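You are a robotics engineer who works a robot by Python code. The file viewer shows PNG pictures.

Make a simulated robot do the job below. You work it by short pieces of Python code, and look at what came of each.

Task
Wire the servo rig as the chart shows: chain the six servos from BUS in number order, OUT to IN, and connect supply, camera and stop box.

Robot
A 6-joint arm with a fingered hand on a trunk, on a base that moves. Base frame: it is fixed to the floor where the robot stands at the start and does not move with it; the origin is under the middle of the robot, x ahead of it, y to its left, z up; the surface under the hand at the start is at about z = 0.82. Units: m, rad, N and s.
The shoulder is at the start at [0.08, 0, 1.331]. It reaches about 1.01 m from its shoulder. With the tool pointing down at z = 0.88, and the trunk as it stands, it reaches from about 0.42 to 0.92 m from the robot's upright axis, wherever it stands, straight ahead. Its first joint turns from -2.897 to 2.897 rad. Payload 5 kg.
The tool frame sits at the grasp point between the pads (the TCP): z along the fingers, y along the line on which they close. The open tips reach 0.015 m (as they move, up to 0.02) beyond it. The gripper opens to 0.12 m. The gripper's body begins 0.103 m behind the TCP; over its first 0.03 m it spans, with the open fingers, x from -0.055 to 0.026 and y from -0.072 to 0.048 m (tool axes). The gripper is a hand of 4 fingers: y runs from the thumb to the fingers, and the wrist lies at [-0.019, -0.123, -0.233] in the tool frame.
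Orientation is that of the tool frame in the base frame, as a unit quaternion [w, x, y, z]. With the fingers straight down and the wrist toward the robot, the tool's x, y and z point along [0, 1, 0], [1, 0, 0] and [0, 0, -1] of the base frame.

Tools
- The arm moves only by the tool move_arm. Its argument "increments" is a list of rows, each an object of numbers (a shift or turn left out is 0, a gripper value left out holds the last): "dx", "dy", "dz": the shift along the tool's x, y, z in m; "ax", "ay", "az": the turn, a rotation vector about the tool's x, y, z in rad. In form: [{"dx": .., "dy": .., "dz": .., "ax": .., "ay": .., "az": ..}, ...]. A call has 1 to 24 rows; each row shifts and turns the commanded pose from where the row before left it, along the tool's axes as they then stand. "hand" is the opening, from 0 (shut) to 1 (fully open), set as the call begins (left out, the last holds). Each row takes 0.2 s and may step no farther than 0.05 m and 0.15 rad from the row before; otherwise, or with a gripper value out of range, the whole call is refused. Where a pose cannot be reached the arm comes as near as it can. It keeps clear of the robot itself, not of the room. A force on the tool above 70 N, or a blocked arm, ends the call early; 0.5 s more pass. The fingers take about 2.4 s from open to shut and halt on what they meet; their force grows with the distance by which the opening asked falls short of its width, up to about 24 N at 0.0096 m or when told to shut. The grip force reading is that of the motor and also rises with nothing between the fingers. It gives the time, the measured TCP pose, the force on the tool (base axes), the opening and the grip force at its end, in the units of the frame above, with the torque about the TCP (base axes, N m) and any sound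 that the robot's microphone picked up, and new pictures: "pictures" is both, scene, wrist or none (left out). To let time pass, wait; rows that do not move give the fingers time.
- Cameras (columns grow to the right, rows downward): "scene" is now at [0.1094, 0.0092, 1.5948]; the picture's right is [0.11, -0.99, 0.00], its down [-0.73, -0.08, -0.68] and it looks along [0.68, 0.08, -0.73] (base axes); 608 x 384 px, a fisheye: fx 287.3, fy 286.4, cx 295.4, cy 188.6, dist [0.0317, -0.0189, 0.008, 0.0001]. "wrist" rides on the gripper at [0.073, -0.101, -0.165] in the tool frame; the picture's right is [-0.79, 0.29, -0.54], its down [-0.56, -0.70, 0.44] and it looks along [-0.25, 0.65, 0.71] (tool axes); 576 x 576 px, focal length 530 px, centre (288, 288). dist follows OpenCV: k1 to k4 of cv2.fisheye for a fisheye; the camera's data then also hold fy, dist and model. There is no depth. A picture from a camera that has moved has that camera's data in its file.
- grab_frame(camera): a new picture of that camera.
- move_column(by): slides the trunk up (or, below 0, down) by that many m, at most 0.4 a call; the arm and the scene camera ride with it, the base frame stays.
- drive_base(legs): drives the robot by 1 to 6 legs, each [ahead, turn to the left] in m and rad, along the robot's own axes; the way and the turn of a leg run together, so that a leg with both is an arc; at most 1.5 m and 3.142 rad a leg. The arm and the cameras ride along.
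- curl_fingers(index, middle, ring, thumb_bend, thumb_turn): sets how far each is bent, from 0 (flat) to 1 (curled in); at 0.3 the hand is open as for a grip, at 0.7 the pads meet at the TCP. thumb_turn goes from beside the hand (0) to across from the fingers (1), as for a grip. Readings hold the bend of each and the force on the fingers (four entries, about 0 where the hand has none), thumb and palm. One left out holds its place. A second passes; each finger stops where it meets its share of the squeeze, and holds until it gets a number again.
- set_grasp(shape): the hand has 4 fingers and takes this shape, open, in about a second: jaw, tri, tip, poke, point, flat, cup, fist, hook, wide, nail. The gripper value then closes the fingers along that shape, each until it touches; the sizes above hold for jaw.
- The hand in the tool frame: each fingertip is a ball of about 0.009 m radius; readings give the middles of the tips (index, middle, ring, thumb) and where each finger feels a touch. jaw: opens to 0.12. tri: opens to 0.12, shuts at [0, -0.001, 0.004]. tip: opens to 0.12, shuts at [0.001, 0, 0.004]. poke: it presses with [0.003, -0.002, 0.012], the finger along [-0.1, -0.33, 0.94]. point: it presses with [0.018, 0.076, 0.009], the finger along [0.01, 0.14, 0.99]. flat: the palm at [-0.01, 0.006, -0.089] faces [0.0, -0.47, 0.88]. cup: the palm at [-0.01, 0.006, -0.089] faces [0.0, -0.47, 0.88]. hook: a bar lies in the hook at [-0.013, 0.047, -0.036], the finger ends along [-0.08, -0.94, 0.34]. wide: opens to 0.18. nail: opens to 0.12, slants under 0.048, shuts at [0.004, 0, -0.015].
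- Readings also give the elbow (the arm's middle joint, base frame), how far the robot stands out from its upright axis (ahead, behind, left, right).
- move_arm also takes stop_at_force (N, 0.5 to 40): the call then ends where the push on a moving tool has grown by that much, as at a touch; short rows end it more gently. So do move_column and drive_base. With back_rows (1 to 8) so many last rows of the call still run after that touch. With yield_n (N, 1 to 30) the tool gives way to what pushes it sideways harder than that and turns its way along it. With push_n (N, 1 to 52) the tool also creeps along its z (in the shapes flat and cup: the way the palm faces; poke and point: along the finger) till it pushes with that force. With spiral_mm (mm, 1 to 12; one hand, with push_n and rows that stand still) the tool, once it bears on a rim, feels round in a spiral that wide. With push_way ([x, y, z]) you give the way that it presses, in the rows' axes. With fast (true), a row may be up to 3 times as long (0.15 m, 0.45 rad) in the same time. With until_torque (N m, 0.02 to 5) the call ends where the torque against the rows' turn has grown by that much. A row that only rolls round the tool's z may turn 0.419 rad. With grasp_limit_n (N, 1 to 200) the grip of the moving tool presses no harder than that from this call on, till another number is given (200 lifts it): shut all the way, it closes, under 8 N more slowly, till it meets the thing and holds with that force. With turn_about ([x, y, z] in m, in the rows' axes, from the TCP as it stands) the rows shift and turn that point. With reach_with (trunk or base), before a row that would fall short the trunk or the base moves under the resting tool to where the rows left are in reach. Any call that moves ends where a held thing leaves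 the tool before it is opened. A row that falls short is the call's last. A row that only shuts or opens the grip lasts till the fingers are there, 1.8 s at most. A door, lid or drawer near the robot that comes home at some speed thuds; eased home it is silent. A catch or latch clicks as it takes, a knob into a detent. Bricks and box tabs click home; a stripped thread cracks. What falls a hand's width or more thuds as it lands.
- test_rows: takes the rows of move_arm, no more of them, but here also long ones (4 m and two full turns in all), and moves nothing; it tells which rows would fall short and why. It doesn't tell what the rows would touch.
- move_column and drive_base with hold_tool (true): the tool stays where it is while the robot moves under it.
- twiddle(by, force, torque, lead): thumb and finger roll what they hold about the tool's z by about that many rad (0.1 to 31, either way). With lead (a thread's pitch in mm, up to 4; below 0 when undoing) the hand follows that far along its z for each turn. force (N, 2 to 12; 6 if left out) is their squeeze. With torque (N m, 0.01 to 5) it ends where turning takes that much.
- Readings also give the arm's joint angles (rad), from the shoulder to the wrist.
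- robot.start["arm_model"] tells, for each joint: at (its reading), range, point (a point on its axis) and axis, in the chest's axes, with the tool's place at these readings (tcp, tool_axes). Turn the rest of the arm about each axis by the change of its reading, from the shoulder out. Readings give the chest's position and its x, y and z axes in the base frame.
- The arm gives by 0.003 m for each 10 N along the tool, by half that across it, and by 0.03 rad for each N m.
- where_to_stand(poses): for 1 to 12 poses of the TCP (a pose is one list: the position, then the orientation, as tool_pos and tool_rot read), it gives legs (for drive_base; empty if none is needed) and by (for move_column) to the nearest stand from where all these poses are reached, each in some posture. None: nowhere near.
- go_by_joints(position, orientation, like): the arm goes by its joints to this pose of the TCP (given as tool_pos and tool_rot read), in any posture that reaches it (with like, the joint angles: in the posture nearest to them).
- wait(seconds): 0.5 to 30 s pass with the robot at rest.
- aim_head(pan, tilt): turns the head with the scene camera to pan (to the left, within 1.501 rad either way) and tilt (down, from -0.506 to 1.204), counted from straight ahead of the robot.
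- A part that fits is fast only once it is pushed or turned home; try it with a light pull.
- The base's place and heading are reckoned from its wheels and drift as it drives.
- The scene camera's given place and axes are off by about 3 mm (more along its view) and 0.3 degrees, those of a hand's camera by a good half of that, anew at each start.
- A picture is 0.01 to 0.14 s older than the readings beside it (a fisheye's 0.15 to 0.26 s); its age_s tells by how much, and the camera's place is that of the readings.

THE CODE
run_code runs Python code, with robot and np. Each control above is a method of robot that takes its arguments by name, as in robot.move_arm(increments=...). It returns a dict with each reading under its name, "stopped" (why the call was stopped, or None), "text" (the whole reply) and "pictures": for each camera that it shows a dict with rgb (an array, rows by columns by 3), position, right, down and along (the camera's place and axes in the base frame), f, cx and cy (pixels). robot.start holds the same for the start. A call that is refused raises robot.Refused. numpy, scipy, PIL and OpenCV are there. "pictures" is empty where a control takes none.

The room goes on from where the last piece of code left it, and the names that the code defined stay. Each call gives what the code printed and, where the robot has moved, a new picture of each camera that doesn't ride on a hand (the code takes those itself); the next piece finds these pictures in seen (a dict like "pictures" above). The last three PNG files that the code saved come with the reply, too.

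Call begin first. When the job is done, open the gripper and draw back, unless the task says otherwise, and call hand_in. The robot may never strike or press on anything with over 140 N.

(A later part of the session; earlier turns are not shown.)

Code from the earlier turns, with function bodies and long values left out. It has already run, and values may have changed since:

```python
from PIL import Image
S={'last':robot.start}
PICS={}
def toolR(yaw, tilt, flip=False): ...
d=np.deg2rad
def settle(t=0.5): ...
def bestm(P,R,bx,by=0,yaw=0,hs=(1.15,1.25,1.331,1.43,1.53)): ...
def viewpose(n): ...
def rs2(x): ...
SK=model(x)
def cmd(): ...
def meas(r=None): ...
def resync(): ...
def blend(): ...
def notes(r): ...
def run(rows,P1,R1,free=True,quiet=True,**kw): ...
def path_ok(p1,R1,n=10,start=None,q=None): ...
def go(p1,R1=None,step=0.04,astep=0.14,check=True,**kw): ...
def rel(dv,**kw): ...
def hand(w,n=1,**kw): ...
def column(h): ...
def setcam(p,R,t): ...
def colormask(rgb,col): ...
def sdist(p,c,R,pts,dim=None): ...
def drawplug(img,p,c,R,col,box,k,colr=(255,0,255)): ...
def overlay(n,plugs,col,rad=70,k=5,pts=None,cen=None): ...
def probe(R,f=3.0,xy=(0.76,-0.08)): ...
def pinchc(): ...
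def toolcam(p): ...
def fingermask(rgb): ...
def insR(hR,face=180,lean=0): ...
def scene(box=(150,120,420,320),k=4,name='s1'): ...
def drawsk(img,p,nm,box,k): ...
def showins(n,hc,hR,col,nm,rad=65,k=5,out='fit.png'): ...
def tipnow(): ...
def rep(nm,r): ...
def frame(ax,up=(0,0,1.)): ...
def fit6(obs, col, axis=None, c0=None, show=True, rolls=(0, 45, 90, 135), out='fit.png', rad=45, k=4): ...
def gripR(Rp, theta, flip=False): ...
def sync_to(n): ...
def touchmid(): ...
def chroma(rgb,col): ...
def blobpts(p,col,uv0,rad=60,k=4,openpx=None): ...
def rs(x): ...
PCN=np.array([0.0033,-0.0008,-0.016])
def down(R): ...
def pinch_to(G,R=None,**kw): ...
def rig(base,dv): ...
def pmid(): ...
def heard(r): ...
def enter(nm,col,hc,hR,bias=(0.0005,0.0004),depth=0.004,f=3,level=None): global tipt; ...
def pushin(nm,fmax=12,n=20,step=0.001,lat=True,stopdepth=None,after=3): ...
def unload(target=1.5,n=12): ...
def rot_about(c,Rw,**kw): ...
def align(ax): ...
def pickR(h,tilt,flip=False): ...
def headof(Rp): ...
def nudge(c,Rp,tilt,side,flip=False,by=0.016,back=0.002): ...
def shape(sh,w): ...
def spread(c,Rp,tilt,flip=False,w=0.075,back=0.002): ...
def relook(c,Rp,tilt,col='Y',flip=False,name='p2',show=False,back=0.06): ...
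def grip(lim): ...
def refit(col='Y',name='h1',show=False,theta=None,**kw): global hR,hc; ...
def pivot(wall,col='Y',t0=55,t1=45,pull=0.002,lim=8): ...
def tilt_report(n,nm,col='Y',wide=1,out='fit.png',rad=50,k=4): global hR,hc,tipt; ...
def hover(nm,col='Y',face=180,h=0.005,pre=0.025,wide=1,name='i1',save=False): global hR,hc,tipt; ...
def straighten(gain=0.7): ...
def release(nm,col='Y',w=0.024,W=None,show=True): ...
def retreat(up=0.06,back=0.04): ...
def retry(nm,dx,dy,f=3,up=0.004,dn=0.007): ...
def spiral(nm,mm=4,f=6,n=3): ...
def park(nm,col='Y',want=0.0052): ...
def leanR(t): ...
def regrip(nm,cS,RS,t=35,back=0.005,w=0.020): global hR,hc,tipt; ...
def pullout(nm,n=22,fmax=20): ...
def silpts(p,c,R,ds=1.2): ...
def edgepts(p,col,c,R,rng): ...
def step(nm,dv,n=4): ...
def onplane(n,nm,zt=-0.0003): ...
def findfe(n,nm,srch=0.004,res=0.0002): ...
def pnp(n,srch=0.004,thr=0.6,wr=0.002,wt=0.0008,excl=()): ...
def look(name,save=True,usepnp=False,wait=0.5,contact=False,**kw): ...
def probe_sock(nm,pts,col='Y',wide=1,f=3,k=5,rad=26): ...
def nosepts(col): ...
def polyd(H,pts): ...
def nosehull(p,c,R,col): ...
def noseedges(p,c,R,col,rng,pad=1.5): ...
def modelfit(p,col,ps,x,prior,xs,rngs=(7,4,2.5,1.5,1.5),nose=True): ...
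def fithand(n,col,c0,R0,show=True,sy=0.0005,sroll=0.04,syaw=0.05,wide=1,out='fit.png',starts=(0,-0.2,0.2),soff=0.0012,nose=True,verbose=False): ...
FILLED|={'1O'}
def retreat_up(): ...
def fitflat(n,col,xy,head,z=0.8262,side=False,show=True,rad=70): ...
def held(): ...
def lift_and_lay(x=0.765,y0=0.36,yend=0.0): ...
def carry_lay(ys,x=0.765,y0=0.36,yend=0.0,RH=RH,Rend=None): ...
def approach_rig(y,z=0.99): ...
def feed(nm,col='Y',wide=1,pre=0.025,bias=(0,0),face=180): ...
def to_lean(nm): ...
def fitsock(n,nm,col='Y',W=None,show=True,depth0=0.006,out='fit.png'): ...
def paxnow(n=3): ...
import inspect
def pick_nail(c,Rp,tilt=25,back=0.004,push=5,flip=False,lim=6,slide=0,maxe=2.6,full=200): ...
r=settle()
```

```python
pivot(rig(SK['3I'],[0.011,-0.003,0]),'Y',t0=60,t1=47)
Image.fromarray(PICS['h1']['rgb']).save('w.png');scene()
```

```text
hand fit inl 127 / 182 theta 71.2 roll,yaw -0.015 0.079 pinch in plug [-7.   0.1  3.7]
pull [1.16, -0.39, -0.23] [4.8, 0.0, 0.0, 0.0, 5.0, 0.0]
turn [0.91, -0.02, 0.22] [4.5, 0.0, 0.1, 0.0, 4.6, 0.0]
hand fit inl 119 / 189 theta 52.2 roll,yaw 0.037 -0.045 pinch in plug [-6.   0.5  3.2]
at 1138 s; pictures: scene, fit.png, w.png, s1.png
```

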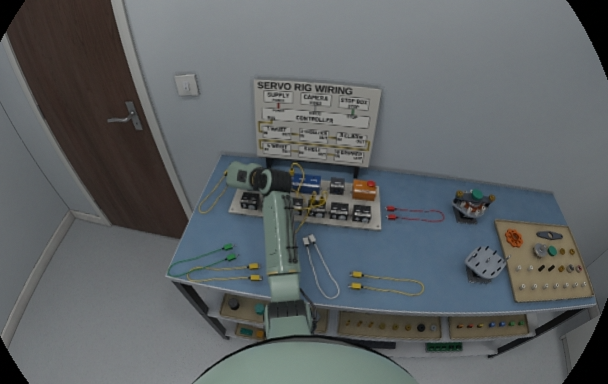

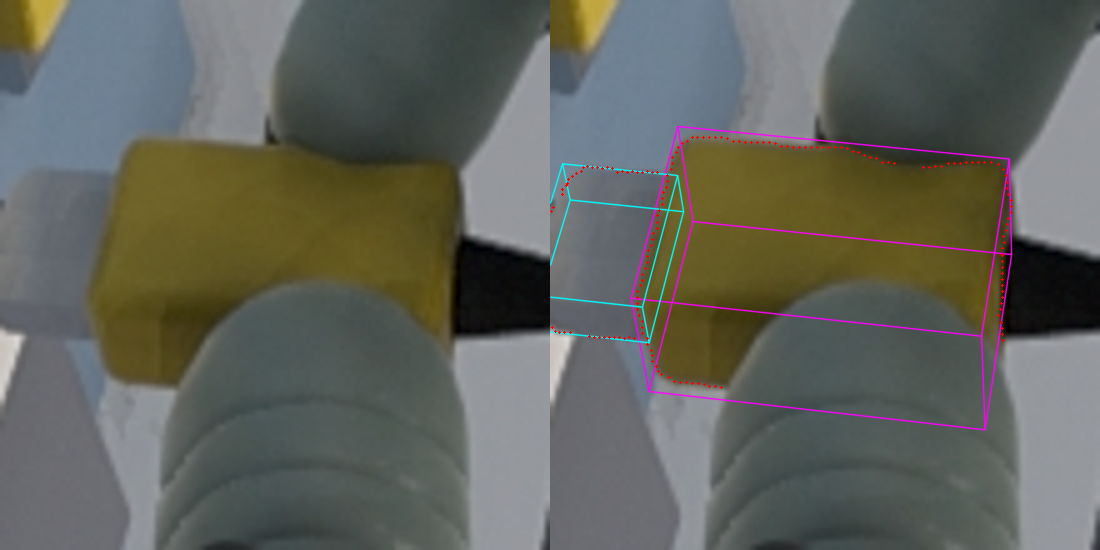

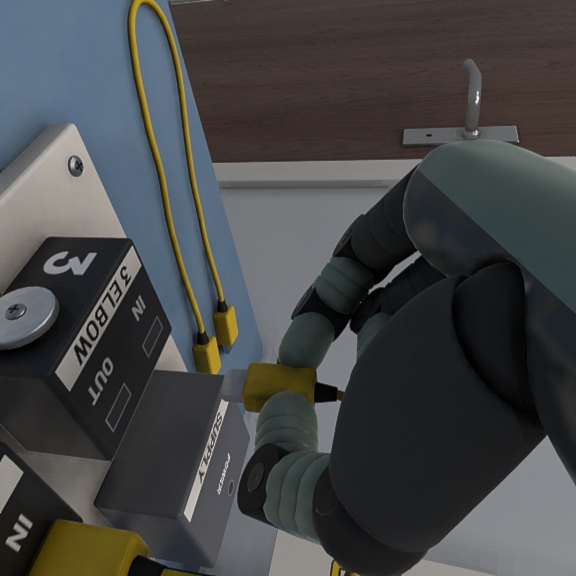

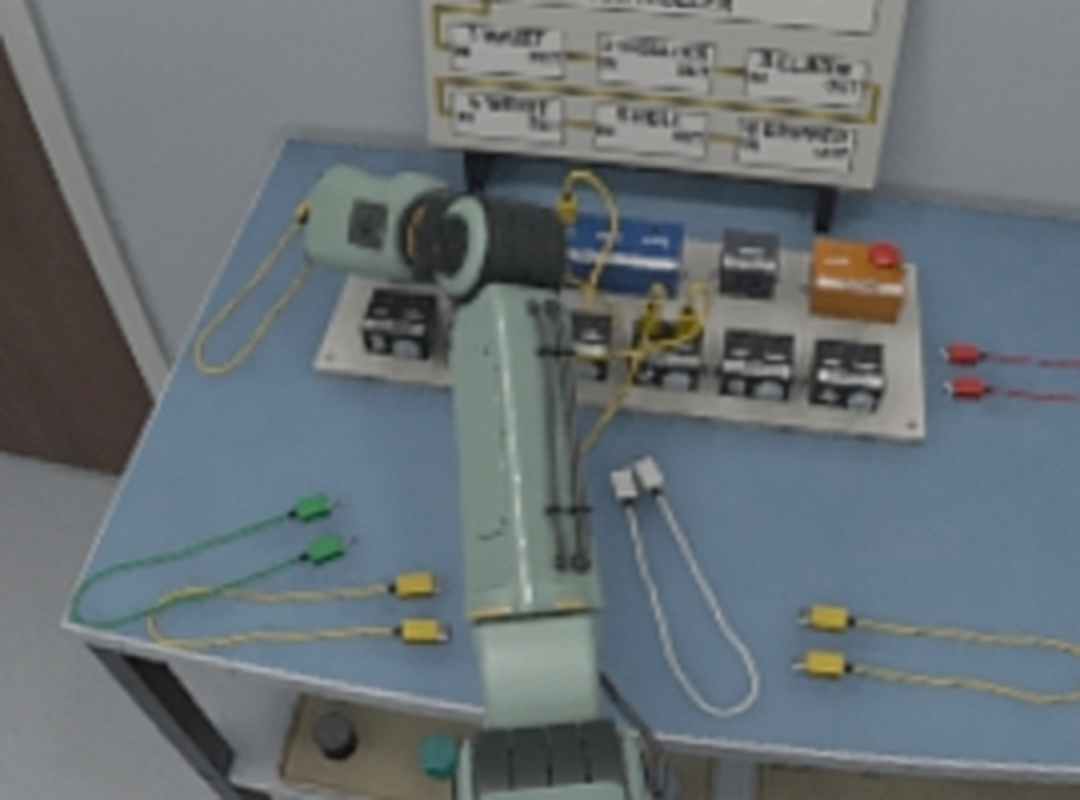

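```python
e=feed('3I','Y')
print(S['last']['mean force'])
```

```text
hand fit inl 134 / 179 theta 51.0 roll,yaw 0.015 0.024 pinch in plug [-6.2  0.3  3.6]
tip-socket (rig frame, mm) [1.52 2.48 5.11] axis [ 0.023  0.068 -0.997] wide [ 0.022 -0.997 -0.068]
t 1144.8 pos [0.9175, 0.2493, 0.8852] F [0.5, -1.7, 0.2] M [0.01, 0.01, 0.01] w 0.0081 ff [18.7, 0.1, 0.0, 0.1, 19.1, 0.0] stopped stopped in row 14: the force on the tool changed by as much as was asked; the commanded pose now lies on the row's line, as far along as the tool got
tip [-1.6 -0.5 -2.7] F [0.5, -1.7, 0.2] None ff [18.7, 0.1, 0.0, 0.1, 19.1, 0.0] w 0.0081 stop True
hand fit inl 94 / 125 theta 44.1 roll,yaw 0.007 0.021 pinch in plug [-6.5 -0.1  4.3]
tip-socket (rig frame, mm) [ 1.63  0.68 -1.45] axis [ 0.122 -0.004 -0.992] wide [ 0.008 -1.    -0.001]
[0.26, -0.25, 1.45]
at 1145 s; pictures: scene, z1.png, fit.png
```

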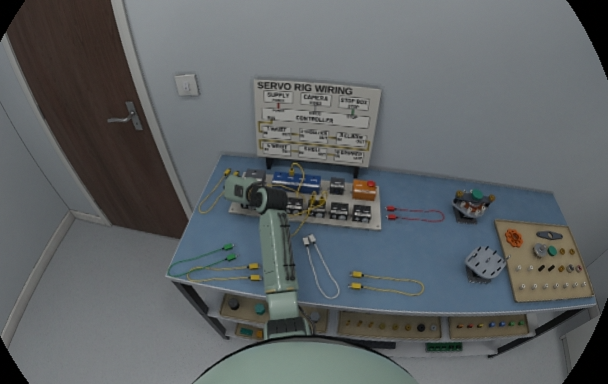

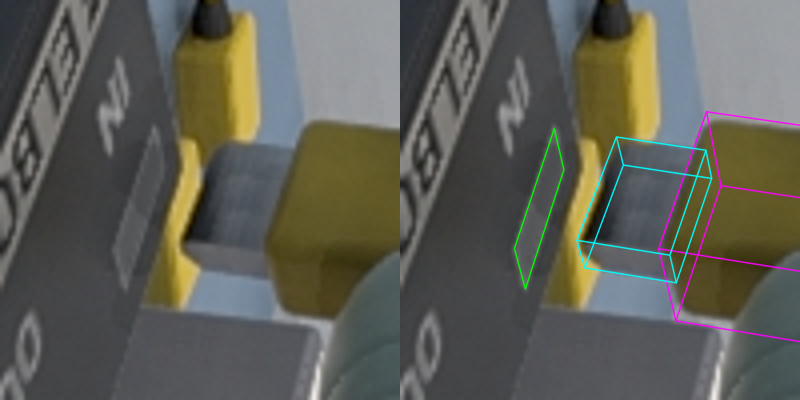

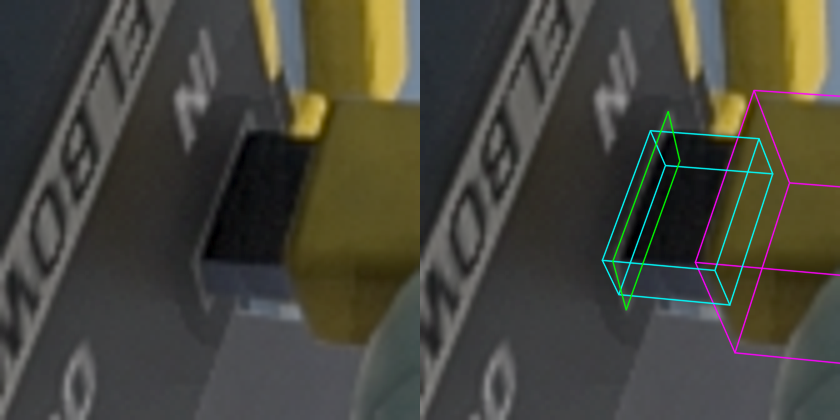

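```python
ok=pushin('3I',fmax=15,n=20)
e=tilt_report('i2','3I','Y',k=5,rad=42)
```

```text
-2.5:(-0.5 -0.4 2.1) | -3.3:(-0.4 -0.2 3.0) | -3.5:(-1.0 -0.8 4.2) | -3.2:(-0.1 -0.3 4.8) | -4.0:(-0.8 -0.2 6.8) | -4.1:(0.1 -0.1 7.7) | -4.4:(0.2 -0.6 8.7) | -4.4:(0.4 -0.3 9.0) | -6.4:(0.4 -0.7 8.9) | -6.4:(0.6 -0.5 10.7) | -6.8:(0.7 -0.3 13.1) | -9.9:(-0.4 -0.3 9.7)heard: snap | -10.1:(0.2 -1.0 9.7) | -10.1:(0.5 -0.3 10.1) | -10.2:(0.0 -0.3 11.7)
ff [23.6, 0.1, 0.0, 0.0, 24.3, 0.0] stopped None snap True
hand fit inl 52 / 66 theta 46.2 roll,yaw 0.005 0.018 pinch in plug [-4.6  0.3  2.7]
tip-socket (rig frame, mm) [ 0.49  0.4  -8.35] axis [ 0.089 -0.003 -0.996] wide [ 0.007 -1.    -0.   ]
at 1160 s; pictures: scene, fit.png
```

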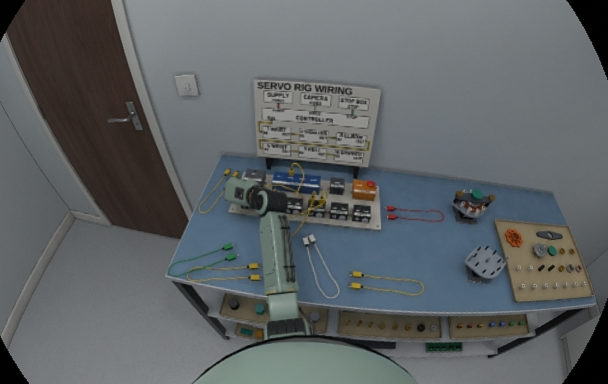

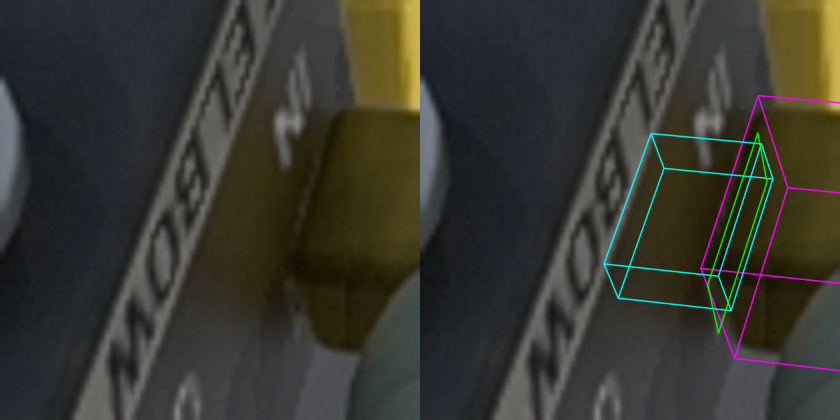

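```python
FILLED.add('3I')
c,R,dep=release('3I',w=0.026)
retreat(up=0.09)
pinch_to([0.84,0.20,1.02],toolR(d(-40),d(25),True),step=0.02,astep=0.1)
pinch_to([0.80,0.05,1.0],toolR(d(90),d(25)),step=0.02,astep=0.1)
look('w',usepnp=True);sync_to('w');scene()
```

```text
t 1160.7 pos [0.9181, 0.2496, 0.8773] F [1.5, -0.8, 7.0] M [-0.08, 0.12, 0.03] w 0.0083 ff [23.3, 0.0, 0.0, 0.1, 24.1, 0.0] stopped None
t 1161.6 pos [0.9183, 0.2495, 0.8776] F [0.4, 0.4, 4.6] M [-0.02, 0.07, 0.02] w 0.0082 ff [23.1, 0.2, 0.0, 0.0, 23.4, 0.1] stopped None
in socket 3I depth mm 8.9 axis [-0.099 -0.076 -0.992] inl 73 98
at 1174 s; pictures: scene, fit.png, w.png, s1.png
```

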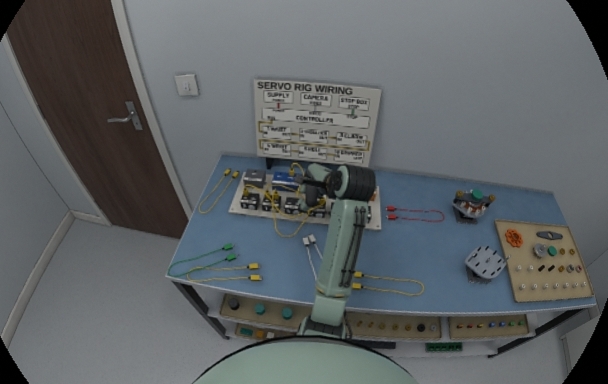

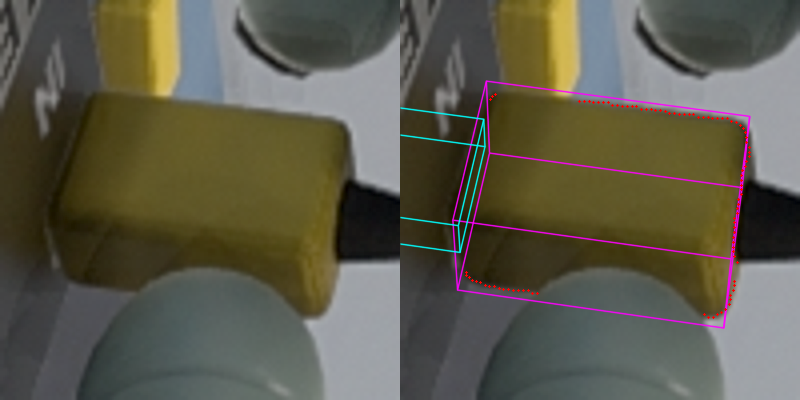

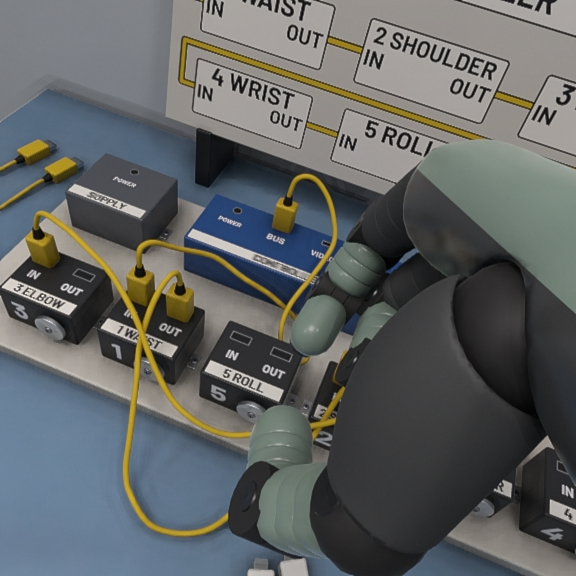

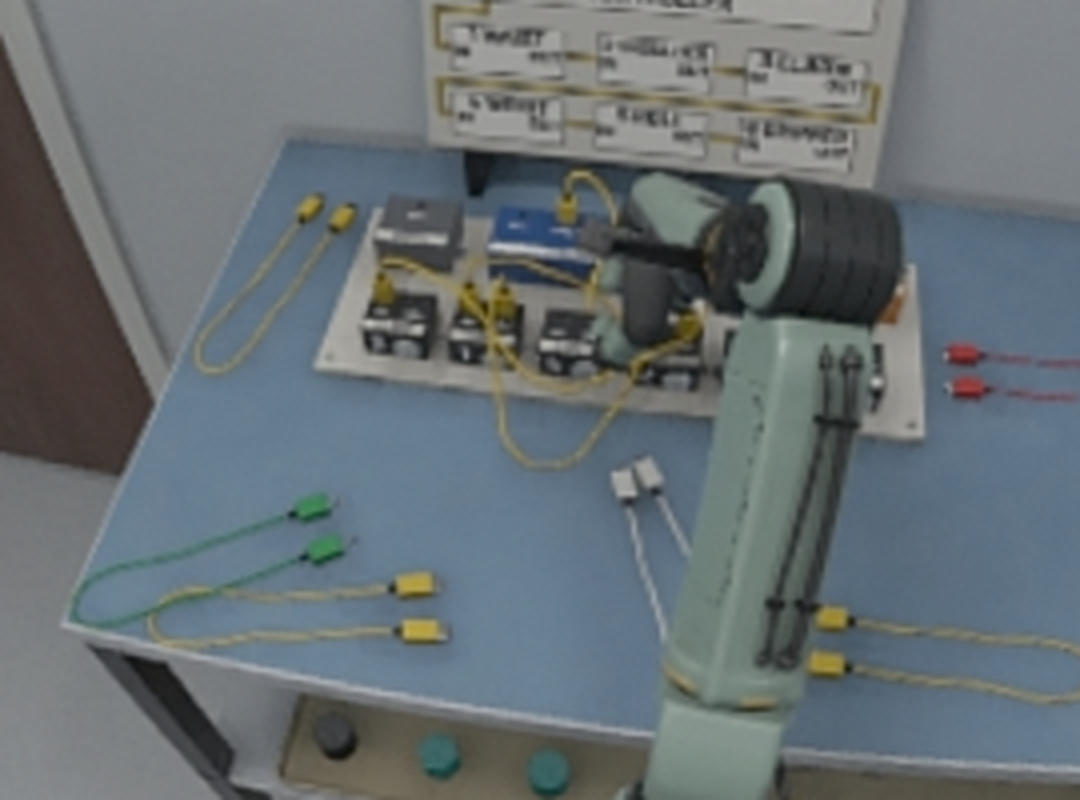

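```python
S['pc']=PCN.copy()
pinch_to([0.66,-0.20,0.93],toolR(d(88),d(25)),step=0.025,astep=0.1)
look('p1',usepnp=False)
cA,RA,_=fitflat('p1','Y',[0.665,-0.134],d(88),show=False,rad=45)
cB,RB,_=fitflat('p1','Y',[0.627,-0.13],d(88),show=False,rad=45)
```

```text
flat [ 0.6625 -0.1311  0.8262] 85.9 inl 150 165
flat [ 0.6248 -0.1281  0.8262] 85.9 inl 159 183
at 1177 s; pictures: scene, p1.png
```

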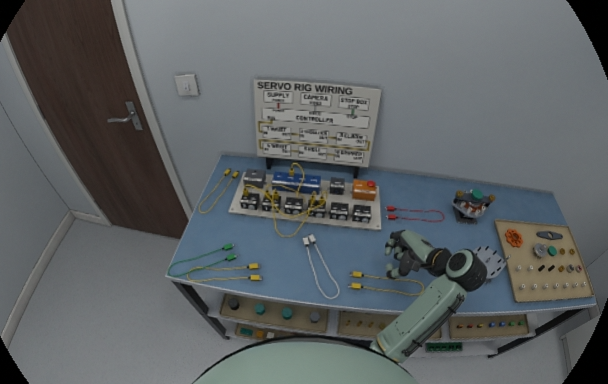

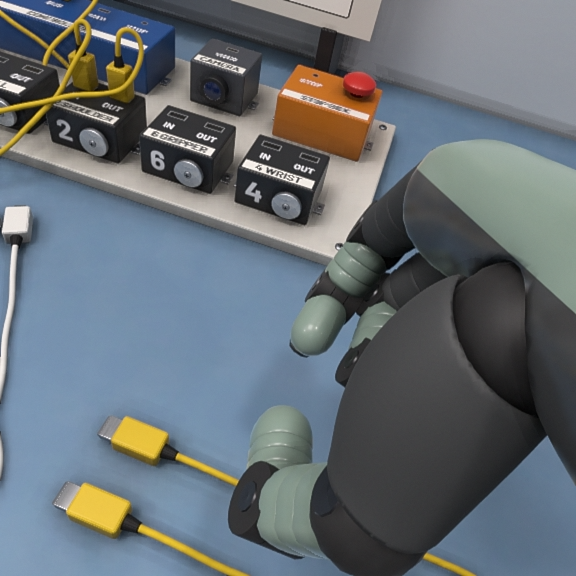

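```python
cB,RB=relook(cB,RB,25)
spread(cB,RB,25,w=0.088)
cA,RA=relook(cB+[0.068,0,0],RA,25,show=True)
```

```text
flat [ 0.6267 -0.1268  0.8262] 85.5 inl 176 200
spread [0.1, 0.1, 0.0, 0.0, 0.0, 0.0] [-0.2, 0.1, 0.3]
flat [ 0.6962 -0.1358  0.8262] 77.2 inl 182 204
at 1198 s; pictures: scene, p2.png, fit.png
```

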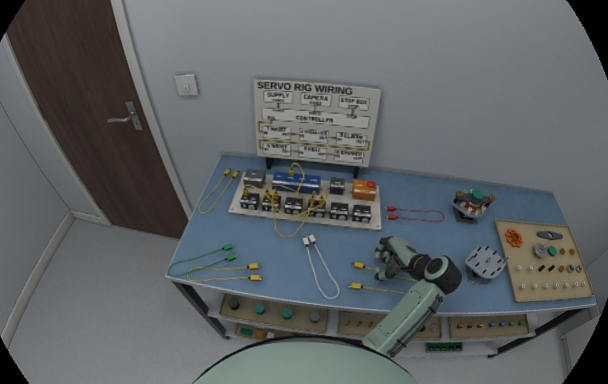

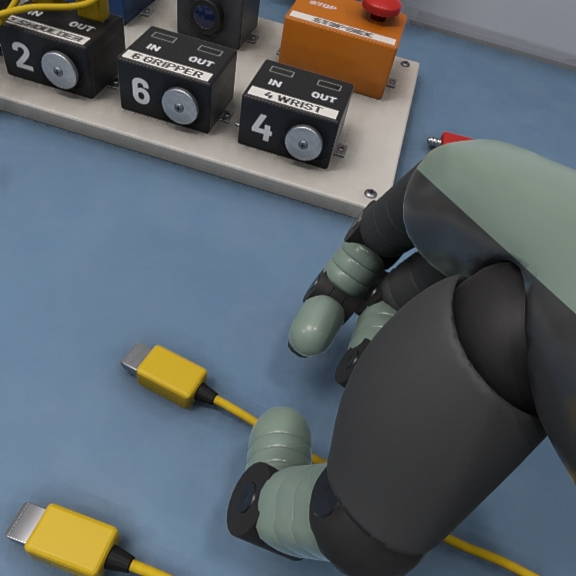

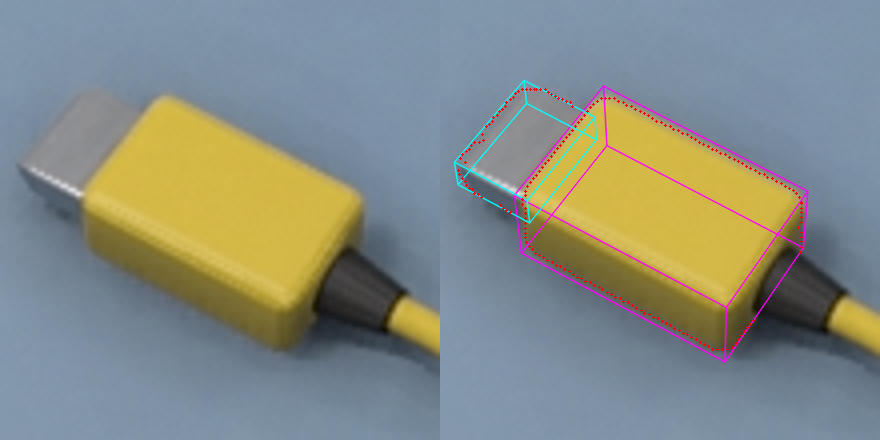

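```python
hc,hR=pick_nail(cA,RA,25,back=0.005);S['off']=0.0035
rel([0,0,0.02],step=0.007)
refit('Y',show=True)
pinch_to([0.74,-0.135,0.93],step=0.012);held()
pinch_to([0.81,-0.135,0.97],toolR(d(-40),d(25),True),step=0.012,astep=0.08);held()
pinch_to([0.87,-0.132,0.96],toolR(d(-15),d(45),True),step=0.012,astep=0.08);held()
scene()
```

```text
t 1202.6 pos [0.6949, -0.136, 0.8152] F [1.0, -0.6, 1.7] M [0.01, 0.02, -0.02] w 0.026 ff [0.0, 0.0, 0.1, 0.1, 1.0, 0.1] stopped stopped in row 12: the force on the tool changed by as much as was asked; the commanded pose now lies on the row's line, as far along as the tool got
touch at [-2.   1.3  0.9] [None, None, None, [-0.0031, -0.0253, -0.007]]
closed [ 0.2 -0.  -0. ] 0.0111 [8.5, 0.0, 0.0, 0.1, 7.6, 0.1]
lifted 0.0098 [9.1, 0.1, 0.1, 0.0, 9.1, 0.0] [[0.004, 0.0053, -0.0128], None, None, [0.0037, -0.01, -0.0162]]
hand fit inl 144 / 193 theta 66.0 roll,yaw 0.021 -0.013 pinch in plug [-4.7 -0.3  3.5]
at 1217 s; pictures: scene, fit.png, s1.png
```

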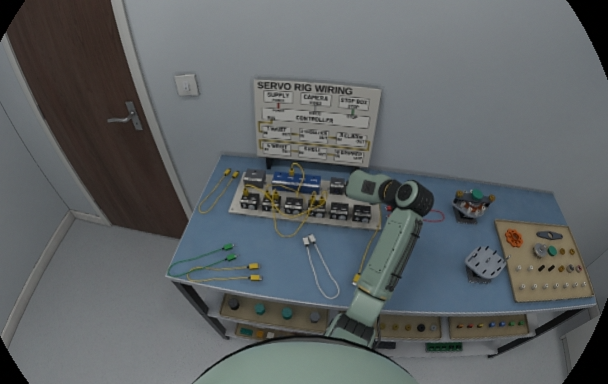

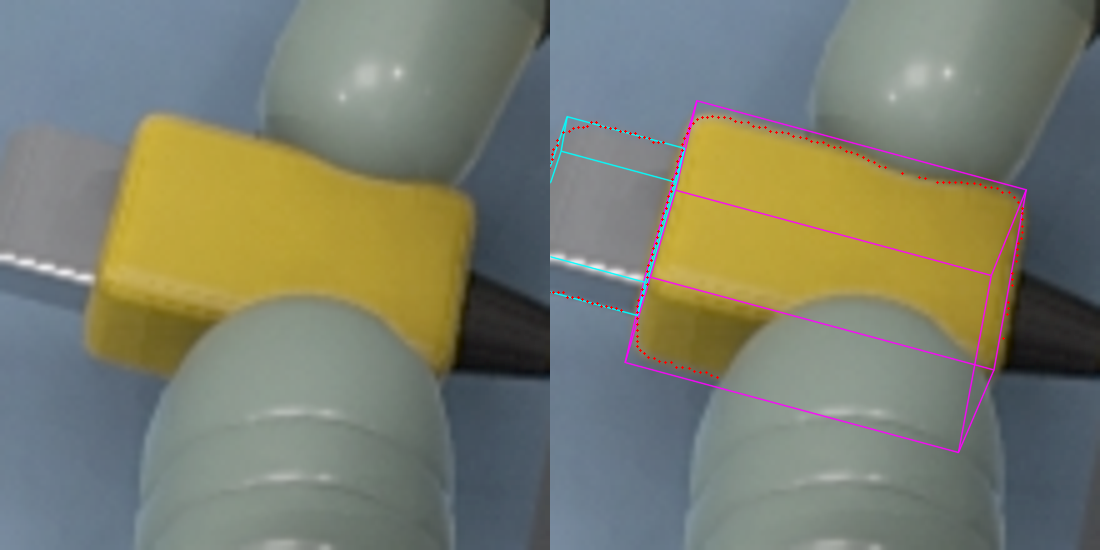

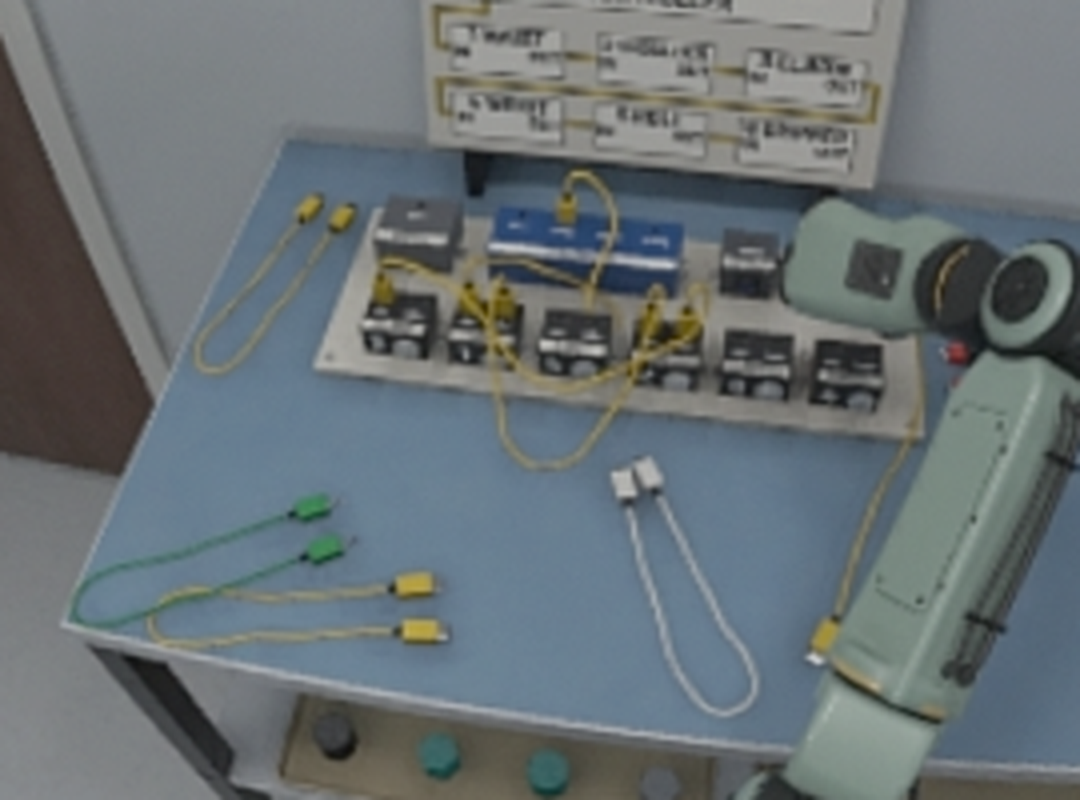

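```python
pivot(rig(SK['4I'],[0.011,-0.003,0]),'Y',t0=56,t1=46)
Image.fromarray(PICS['h1']['rgb']).save('w.png')
hover('4I','Y',h=0.004)
```

```text
hand fit inl 119 / 176 theta 73.0 roll,yaw 0.02 -0.003 pinch in plug [-4.3 -0.4  2.8]
pull [0.34, 0.19, -0.27] [4.2, 0.0, 0.1, 0.0, 4.1, 0.1]
turn [0.53, 0.02, -0.02] [4.0, 0.1, 0.1, 0.1, 3.8, 0.0]
hand fit inl 162 / 198 theta 56.3 roll,yaw 0.006 0.013 pinch in plug [-3.7 -0.6  2.4]
hand fit inl 163 / 190 theta 56.5 roll,yaw -0.001 0.012 pinch in plug [-4.1 -0.7  2.7]
tip-socket (rig frame, mm) [-0.99  0.79  4.49] axis [-0.006 -0.001 -1.   ] wide [ 0.008 -1.     0.001]
at 1238 s; pictures: scene, fit.png, w.png, z1.png
```

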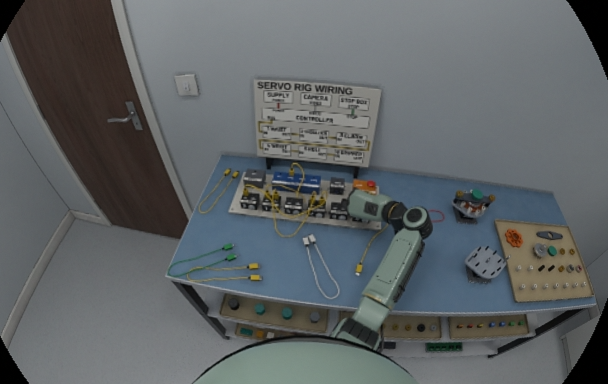

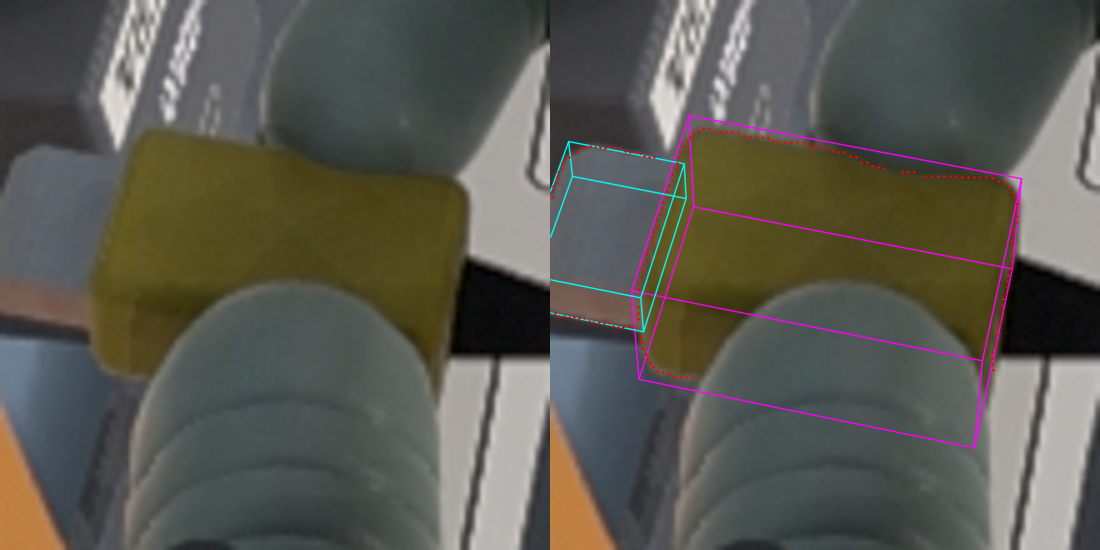

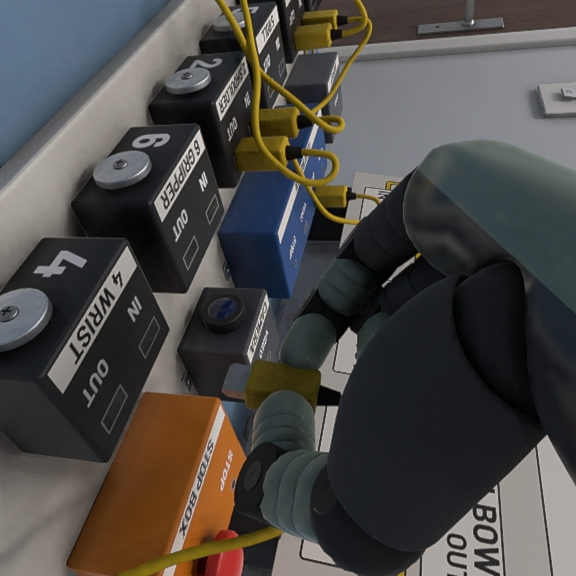

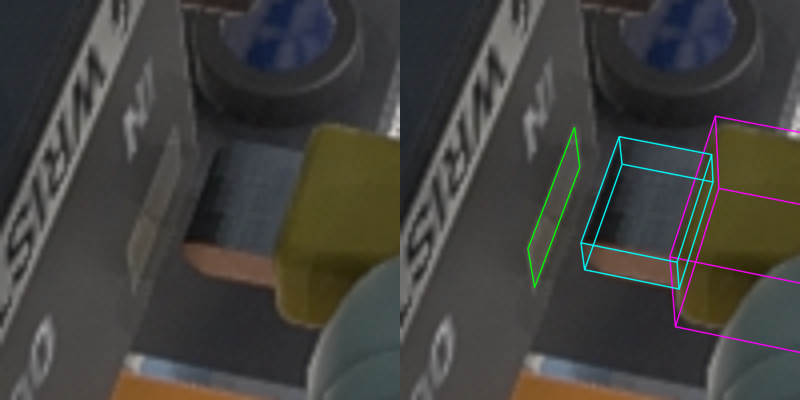

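```python
hcH,hRH=hc.copy(),hR.copy()
r=enter('4I','Y',hc,hR,bias=(0,0),level=180)
look('i2',usepnp=True,contact=True,save=False);showins('i2',hc,hR,'Y','4I',rad=42,k=6,out='z1.png');print(S['last']['mean force'])
```

```text
t 1241.9 pos [0.9038, -0.1291, 0.8855] F [-1.9, -0.7, 1.6] M [-0.04, -0.01, 0.01] w 0.0085 ff [22.3, 0.0, 0.1, 0.0, 22.6, 0.0] stopped stopped in row 14: the force on the tool changed by as much as was asked; the commanded pose now lies on the row's line, as far along as the tool got
tip [ 0.6  0.2 -2.1] F [-1.9, -0.7, 1.6] None ff [22.3, 0.0, 0.1, 0.0, 22.6, 0.0] w 0.0085 stop True
tip-socket (rig frame, mm) [ 0.83  0.05 -1.93] axis [ 0.002 -0.    -1.   ] wide [-0. -1.  0.]
[-0.49, -0.34, 1.06]
at 1242 s; pictures: scene, z1.png
```

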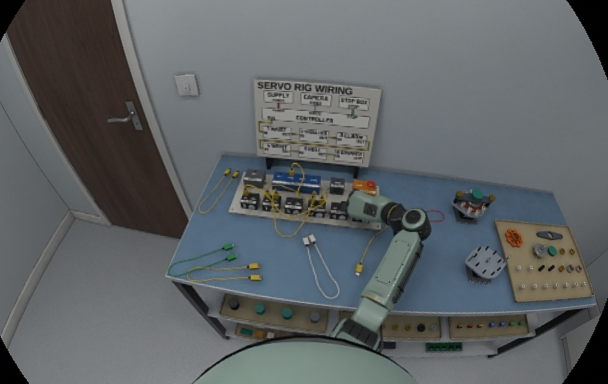

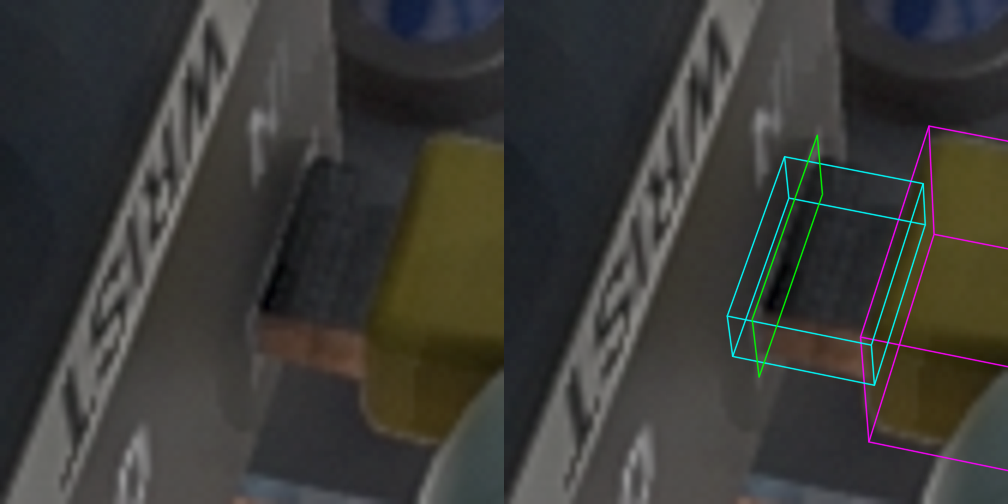

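```python
step('4I',[-0.0005,0,0])
ok=pushin('4I',fmax=16,n=20)
if ok:
    FILLED.add('4I');c,R,dep=release('4I',w=0.026)
```

```text
[ 0.5  0.3 -1.7] [-0.39, -0.46, 0.78] []
-2.3:(0.2 -0.2 2.6) | -2.5:(-0.6 -1.4 4.2) | -2.5:(-0.4 -0.7 4.4) | -3.7:(0.1 0.0 5.2) | -4.0:(-0.0 -0.4 6.0) | -4.6:(-0.3 -0.2 6.0) | -4.3:(-0.8 -0.2 7.5) | -5.6:(-1.3 -0.1 9.1) | -8.5:(-1.6 0.8 6.6) | -8.5:(-0.4 0.4 7.2)heard: snap | -8.6:(-0.2 0.1 6.9) | -10.0:(-0.4 0.1 7.5) | -10.2:(-0.9 -0.2 10.2)
ff [23.0, 0.1, 0.0, 0.0, 23.4, 0.0] stopped None snap True
t 1256.7 pos [0.9026, -0.1301, 0.8775] F [0.4, 0.4, 5.5] M [-0.01, 0.1, -0.02] w 0.0081 ff [22.7, 0.0, 0.0, 0.0, 22.9, 0.0] stopped None
in socket 4I depth mm 8.6 axis [-0.019 -0.005 -1.   ] inl 100 113
at 1261 s; pictures: scene, fit.png
```

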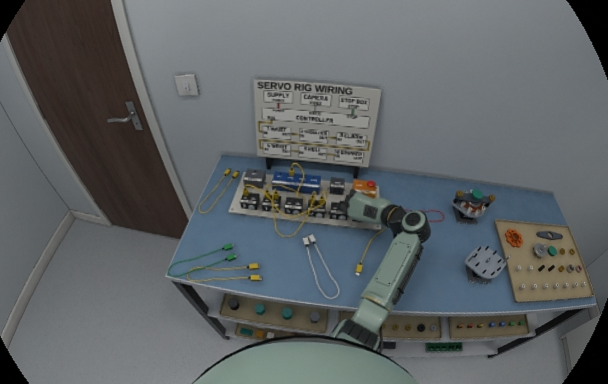

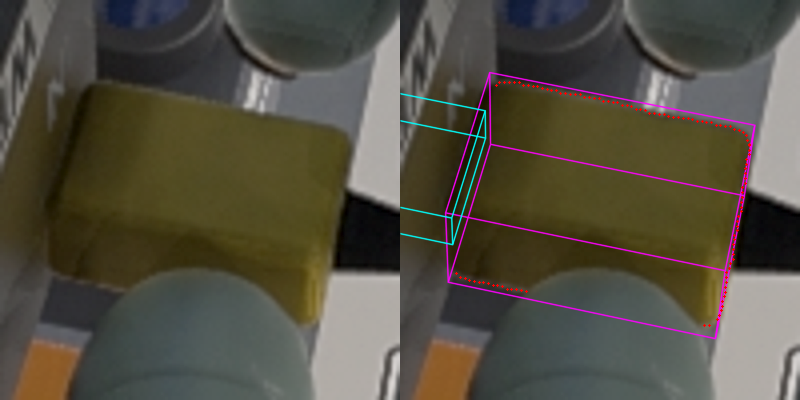

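```python
retreat(up=0.07)
S['pc']=PCN.copy()
pinch_to([0.78,-0.15,0.97],toolR(d(-40),d(20),True),step=0.02,astep=0.1)
pinch_to([0.74,-0.19,0.92],toolR(d(135),d(15)),step=0.02,astep=0.1)
look('p1',usepnp=False)
c,Rp,_=fitflat('p1','Y',[0.69,-0.145],d(160),show=True)
scene()
```

```text
Traceback (most recent call last):
  File "code148", line 4, in <module>
    pinch_to([0.74,-0.19,0.92],toolR(d(135),d(15)),step=0.02,astep=0.1)
    ~~~~~~~~^^^^^^^^^^^^^^^^^^^^^^^^^^^^^^^^^^^^^^^^^^^^^^^^^^^^^^^^^^^
  File "code43", line 4, in pinch_to
    return go(np.array(G)-R@S['pc'],R,**kw)
  File "code18", line 42, in go
    if not ok: raise RuntimeError('path fails at %.2f %s'%(m,q))
               ^^^^^^^^^^^^^^^^^^^^^^^^^^^^^^^^^^^^^^^^^^^^^^^^^
RuntimeError: path fails at 0.90 [ 0.604   0.5295  0.      1.5565  0.7615 -2.0071 -0.969 ]
at 1266 s; pictures: scene
```

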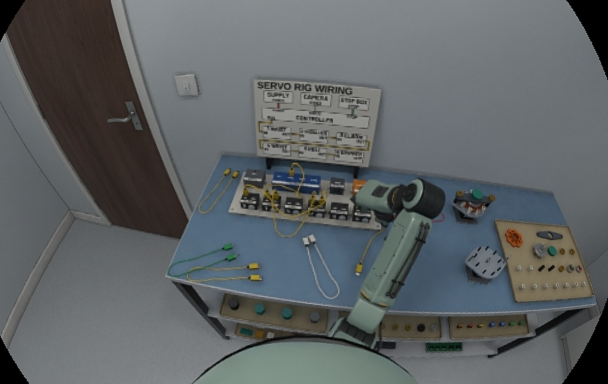

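```python
column(1.50)
pinch_to([0.74,-0.19,0.92],toolR(d(135),d(15)),step=0.02,astep=0.1)
look('p1',usepnp=False)
c,Rp,_=fitflat('p1','Y',[0.69,-0.145],d(160),show=True)
scene()
```

```text
flat [ 0.6835 -0.1368  0.8262] 165.6 inl 139 187
at 1271 s; pictures: scene, p1.png, fit.png, s1.png
```

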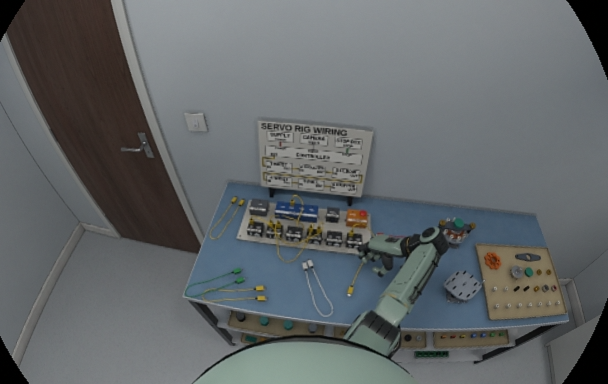

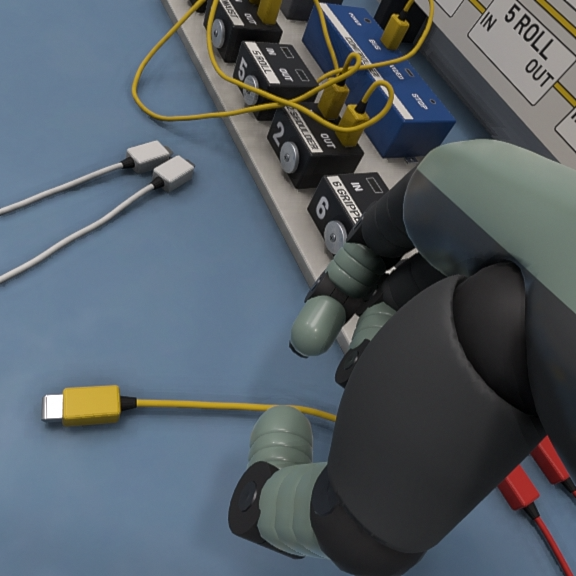

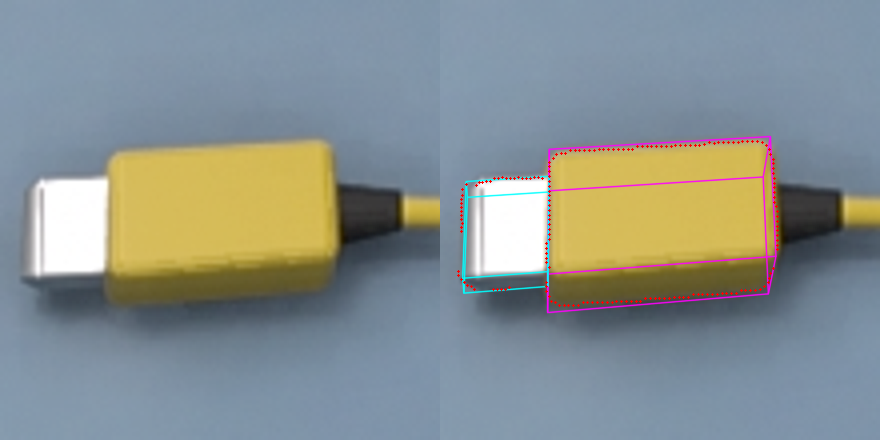

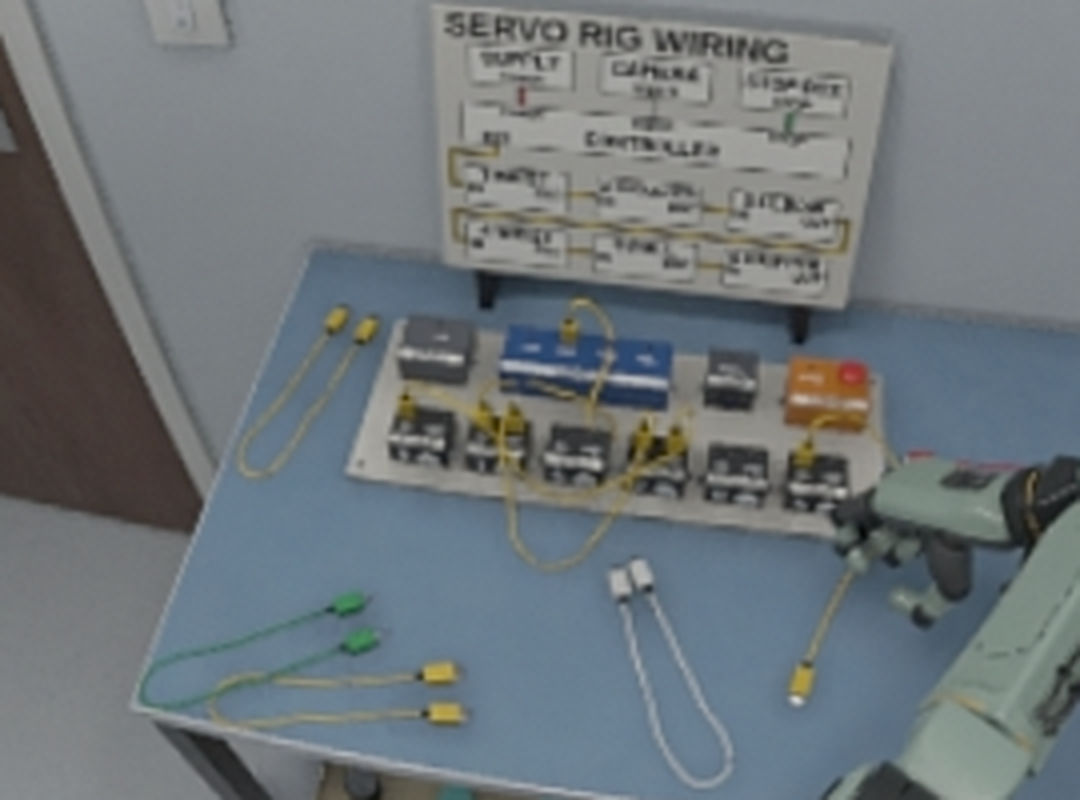

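```python
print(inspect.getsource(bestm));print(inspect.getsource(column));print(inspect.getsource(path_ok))
for t in (10,15,20,25):
    R=pickR(headof(Rp),t);print(t,bestm(c+[0,0,0.004]-R@PCN,R),bestm(c+[0.06,-0.02,0.045]-R@PCN,R))
```

```text
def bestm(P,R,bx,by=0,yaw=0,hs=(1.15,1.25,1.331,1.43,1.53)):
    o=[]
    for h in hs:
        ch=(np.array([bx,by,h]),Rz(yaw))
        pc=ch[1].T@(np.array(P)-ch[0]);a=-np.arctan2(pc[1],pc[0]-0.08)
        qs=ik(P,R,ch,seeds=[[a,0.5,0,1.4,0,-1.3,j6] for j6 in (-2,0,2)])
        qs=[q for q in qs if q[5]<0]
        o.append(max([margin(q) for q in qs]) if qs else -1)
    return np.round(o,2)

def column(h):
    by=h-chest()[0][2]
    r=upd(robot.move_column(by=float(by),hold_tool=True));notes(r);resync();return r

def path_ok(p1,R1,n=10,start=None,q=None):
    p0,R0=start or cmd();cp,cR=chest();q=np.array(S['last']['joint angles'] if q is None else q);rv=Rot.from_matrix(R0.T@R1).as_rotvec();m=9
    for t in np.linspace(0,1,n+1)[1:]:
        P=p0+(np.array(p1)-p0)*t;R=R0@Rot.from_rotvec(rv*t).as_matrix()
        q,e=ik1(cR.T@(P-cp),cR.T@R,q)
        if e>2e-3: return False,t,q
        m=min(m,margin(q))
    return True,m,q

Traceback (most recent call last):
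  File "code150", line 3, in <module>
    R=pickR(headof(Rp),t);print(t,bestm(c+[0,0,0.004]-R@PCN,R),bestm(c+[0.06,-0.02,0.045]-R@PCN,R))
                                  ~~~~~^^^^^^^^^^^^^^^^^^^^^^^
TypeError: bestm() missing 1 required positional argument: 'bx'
at 1271 s; pictures: none, as the robot has not moved
```

```python
def bm(P,R,hs=(1.15,1.25,1.331,1.43,1.53)): return bestm(P,R,0.17,hs=hs)
for t in (10,15,20,25):
    R=pickR(headof(Rp),t);print(t,bm(c+[0,0,0.004]-R@PCN,R),bm(c+[0.06,-0.02,0.045]-R@PCN,R))
```

```text
10 [-1.   -1.   -1.    0.14  0.43] [-1.   -1.   -1.    0.15  0.47]
15 [-1.   -1.   -1.    0.11  0.45] [-1.   -1.   -1.    0.13 -1.  ]
20 [-1.   -1.   -1.    0.09 -1.  ] [-1.   -1.   -1.    0.14 -1.  ]
25 [-1.   -1.   -1.    0.09 -1.  ] [-1.   -1.   -1.    0.17 -1.  ]
at 1271 s; pictures: none, as the robot has not moved
```

```python
c,Rp=relook(c,Rp,15,show=False,back=0.045)
hc,hR=pick_nail(c,Rp,15,back=0.005);S['off']=0.0035
rel([0,0,0.02],step=0.007)
refit('Y',show=True)
```

```text
flat [ 0.6843 -0.137   0.8262] 165.5 inl 181 234
t 1277.1 pos [0.688, -0.1372, 0.8143] F [-0.4, -0.5, 0.9] M [-0.03, -0.01, 0.01] w 0.0262 ff [0.0, 0.1, 0.1, 0.0, 0.7, 0.1] stopped stopped in row 10: the force on the tool changed by as much as was asked; the commanded pose now lies on the row's line, as far along as the tool got
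touch at [-0.6 -0.2  0.4] [None, None, None, [-0.0033, -0.0214, -0.0062]]
closed [ 0.3 -0.1 -0.8] 0.0114 [5.2, 0.0, 0.0, 0.1, 9.0, 0.2]
lifted 0.0103 [9.0, 0.0, 0.0, 0.1, 9.1, 0.0] [[0.0026, 0.0062, -0.0119], None, None, [0.0019, -0.0096, -0.0151]]
hand fit inl 152 / 208 theta 74.6 roll,yaw 0.051 0.042 pinch in plug [-4.2  0.4  2.7]
at 1284 s; pictures: scene, fit.png
```

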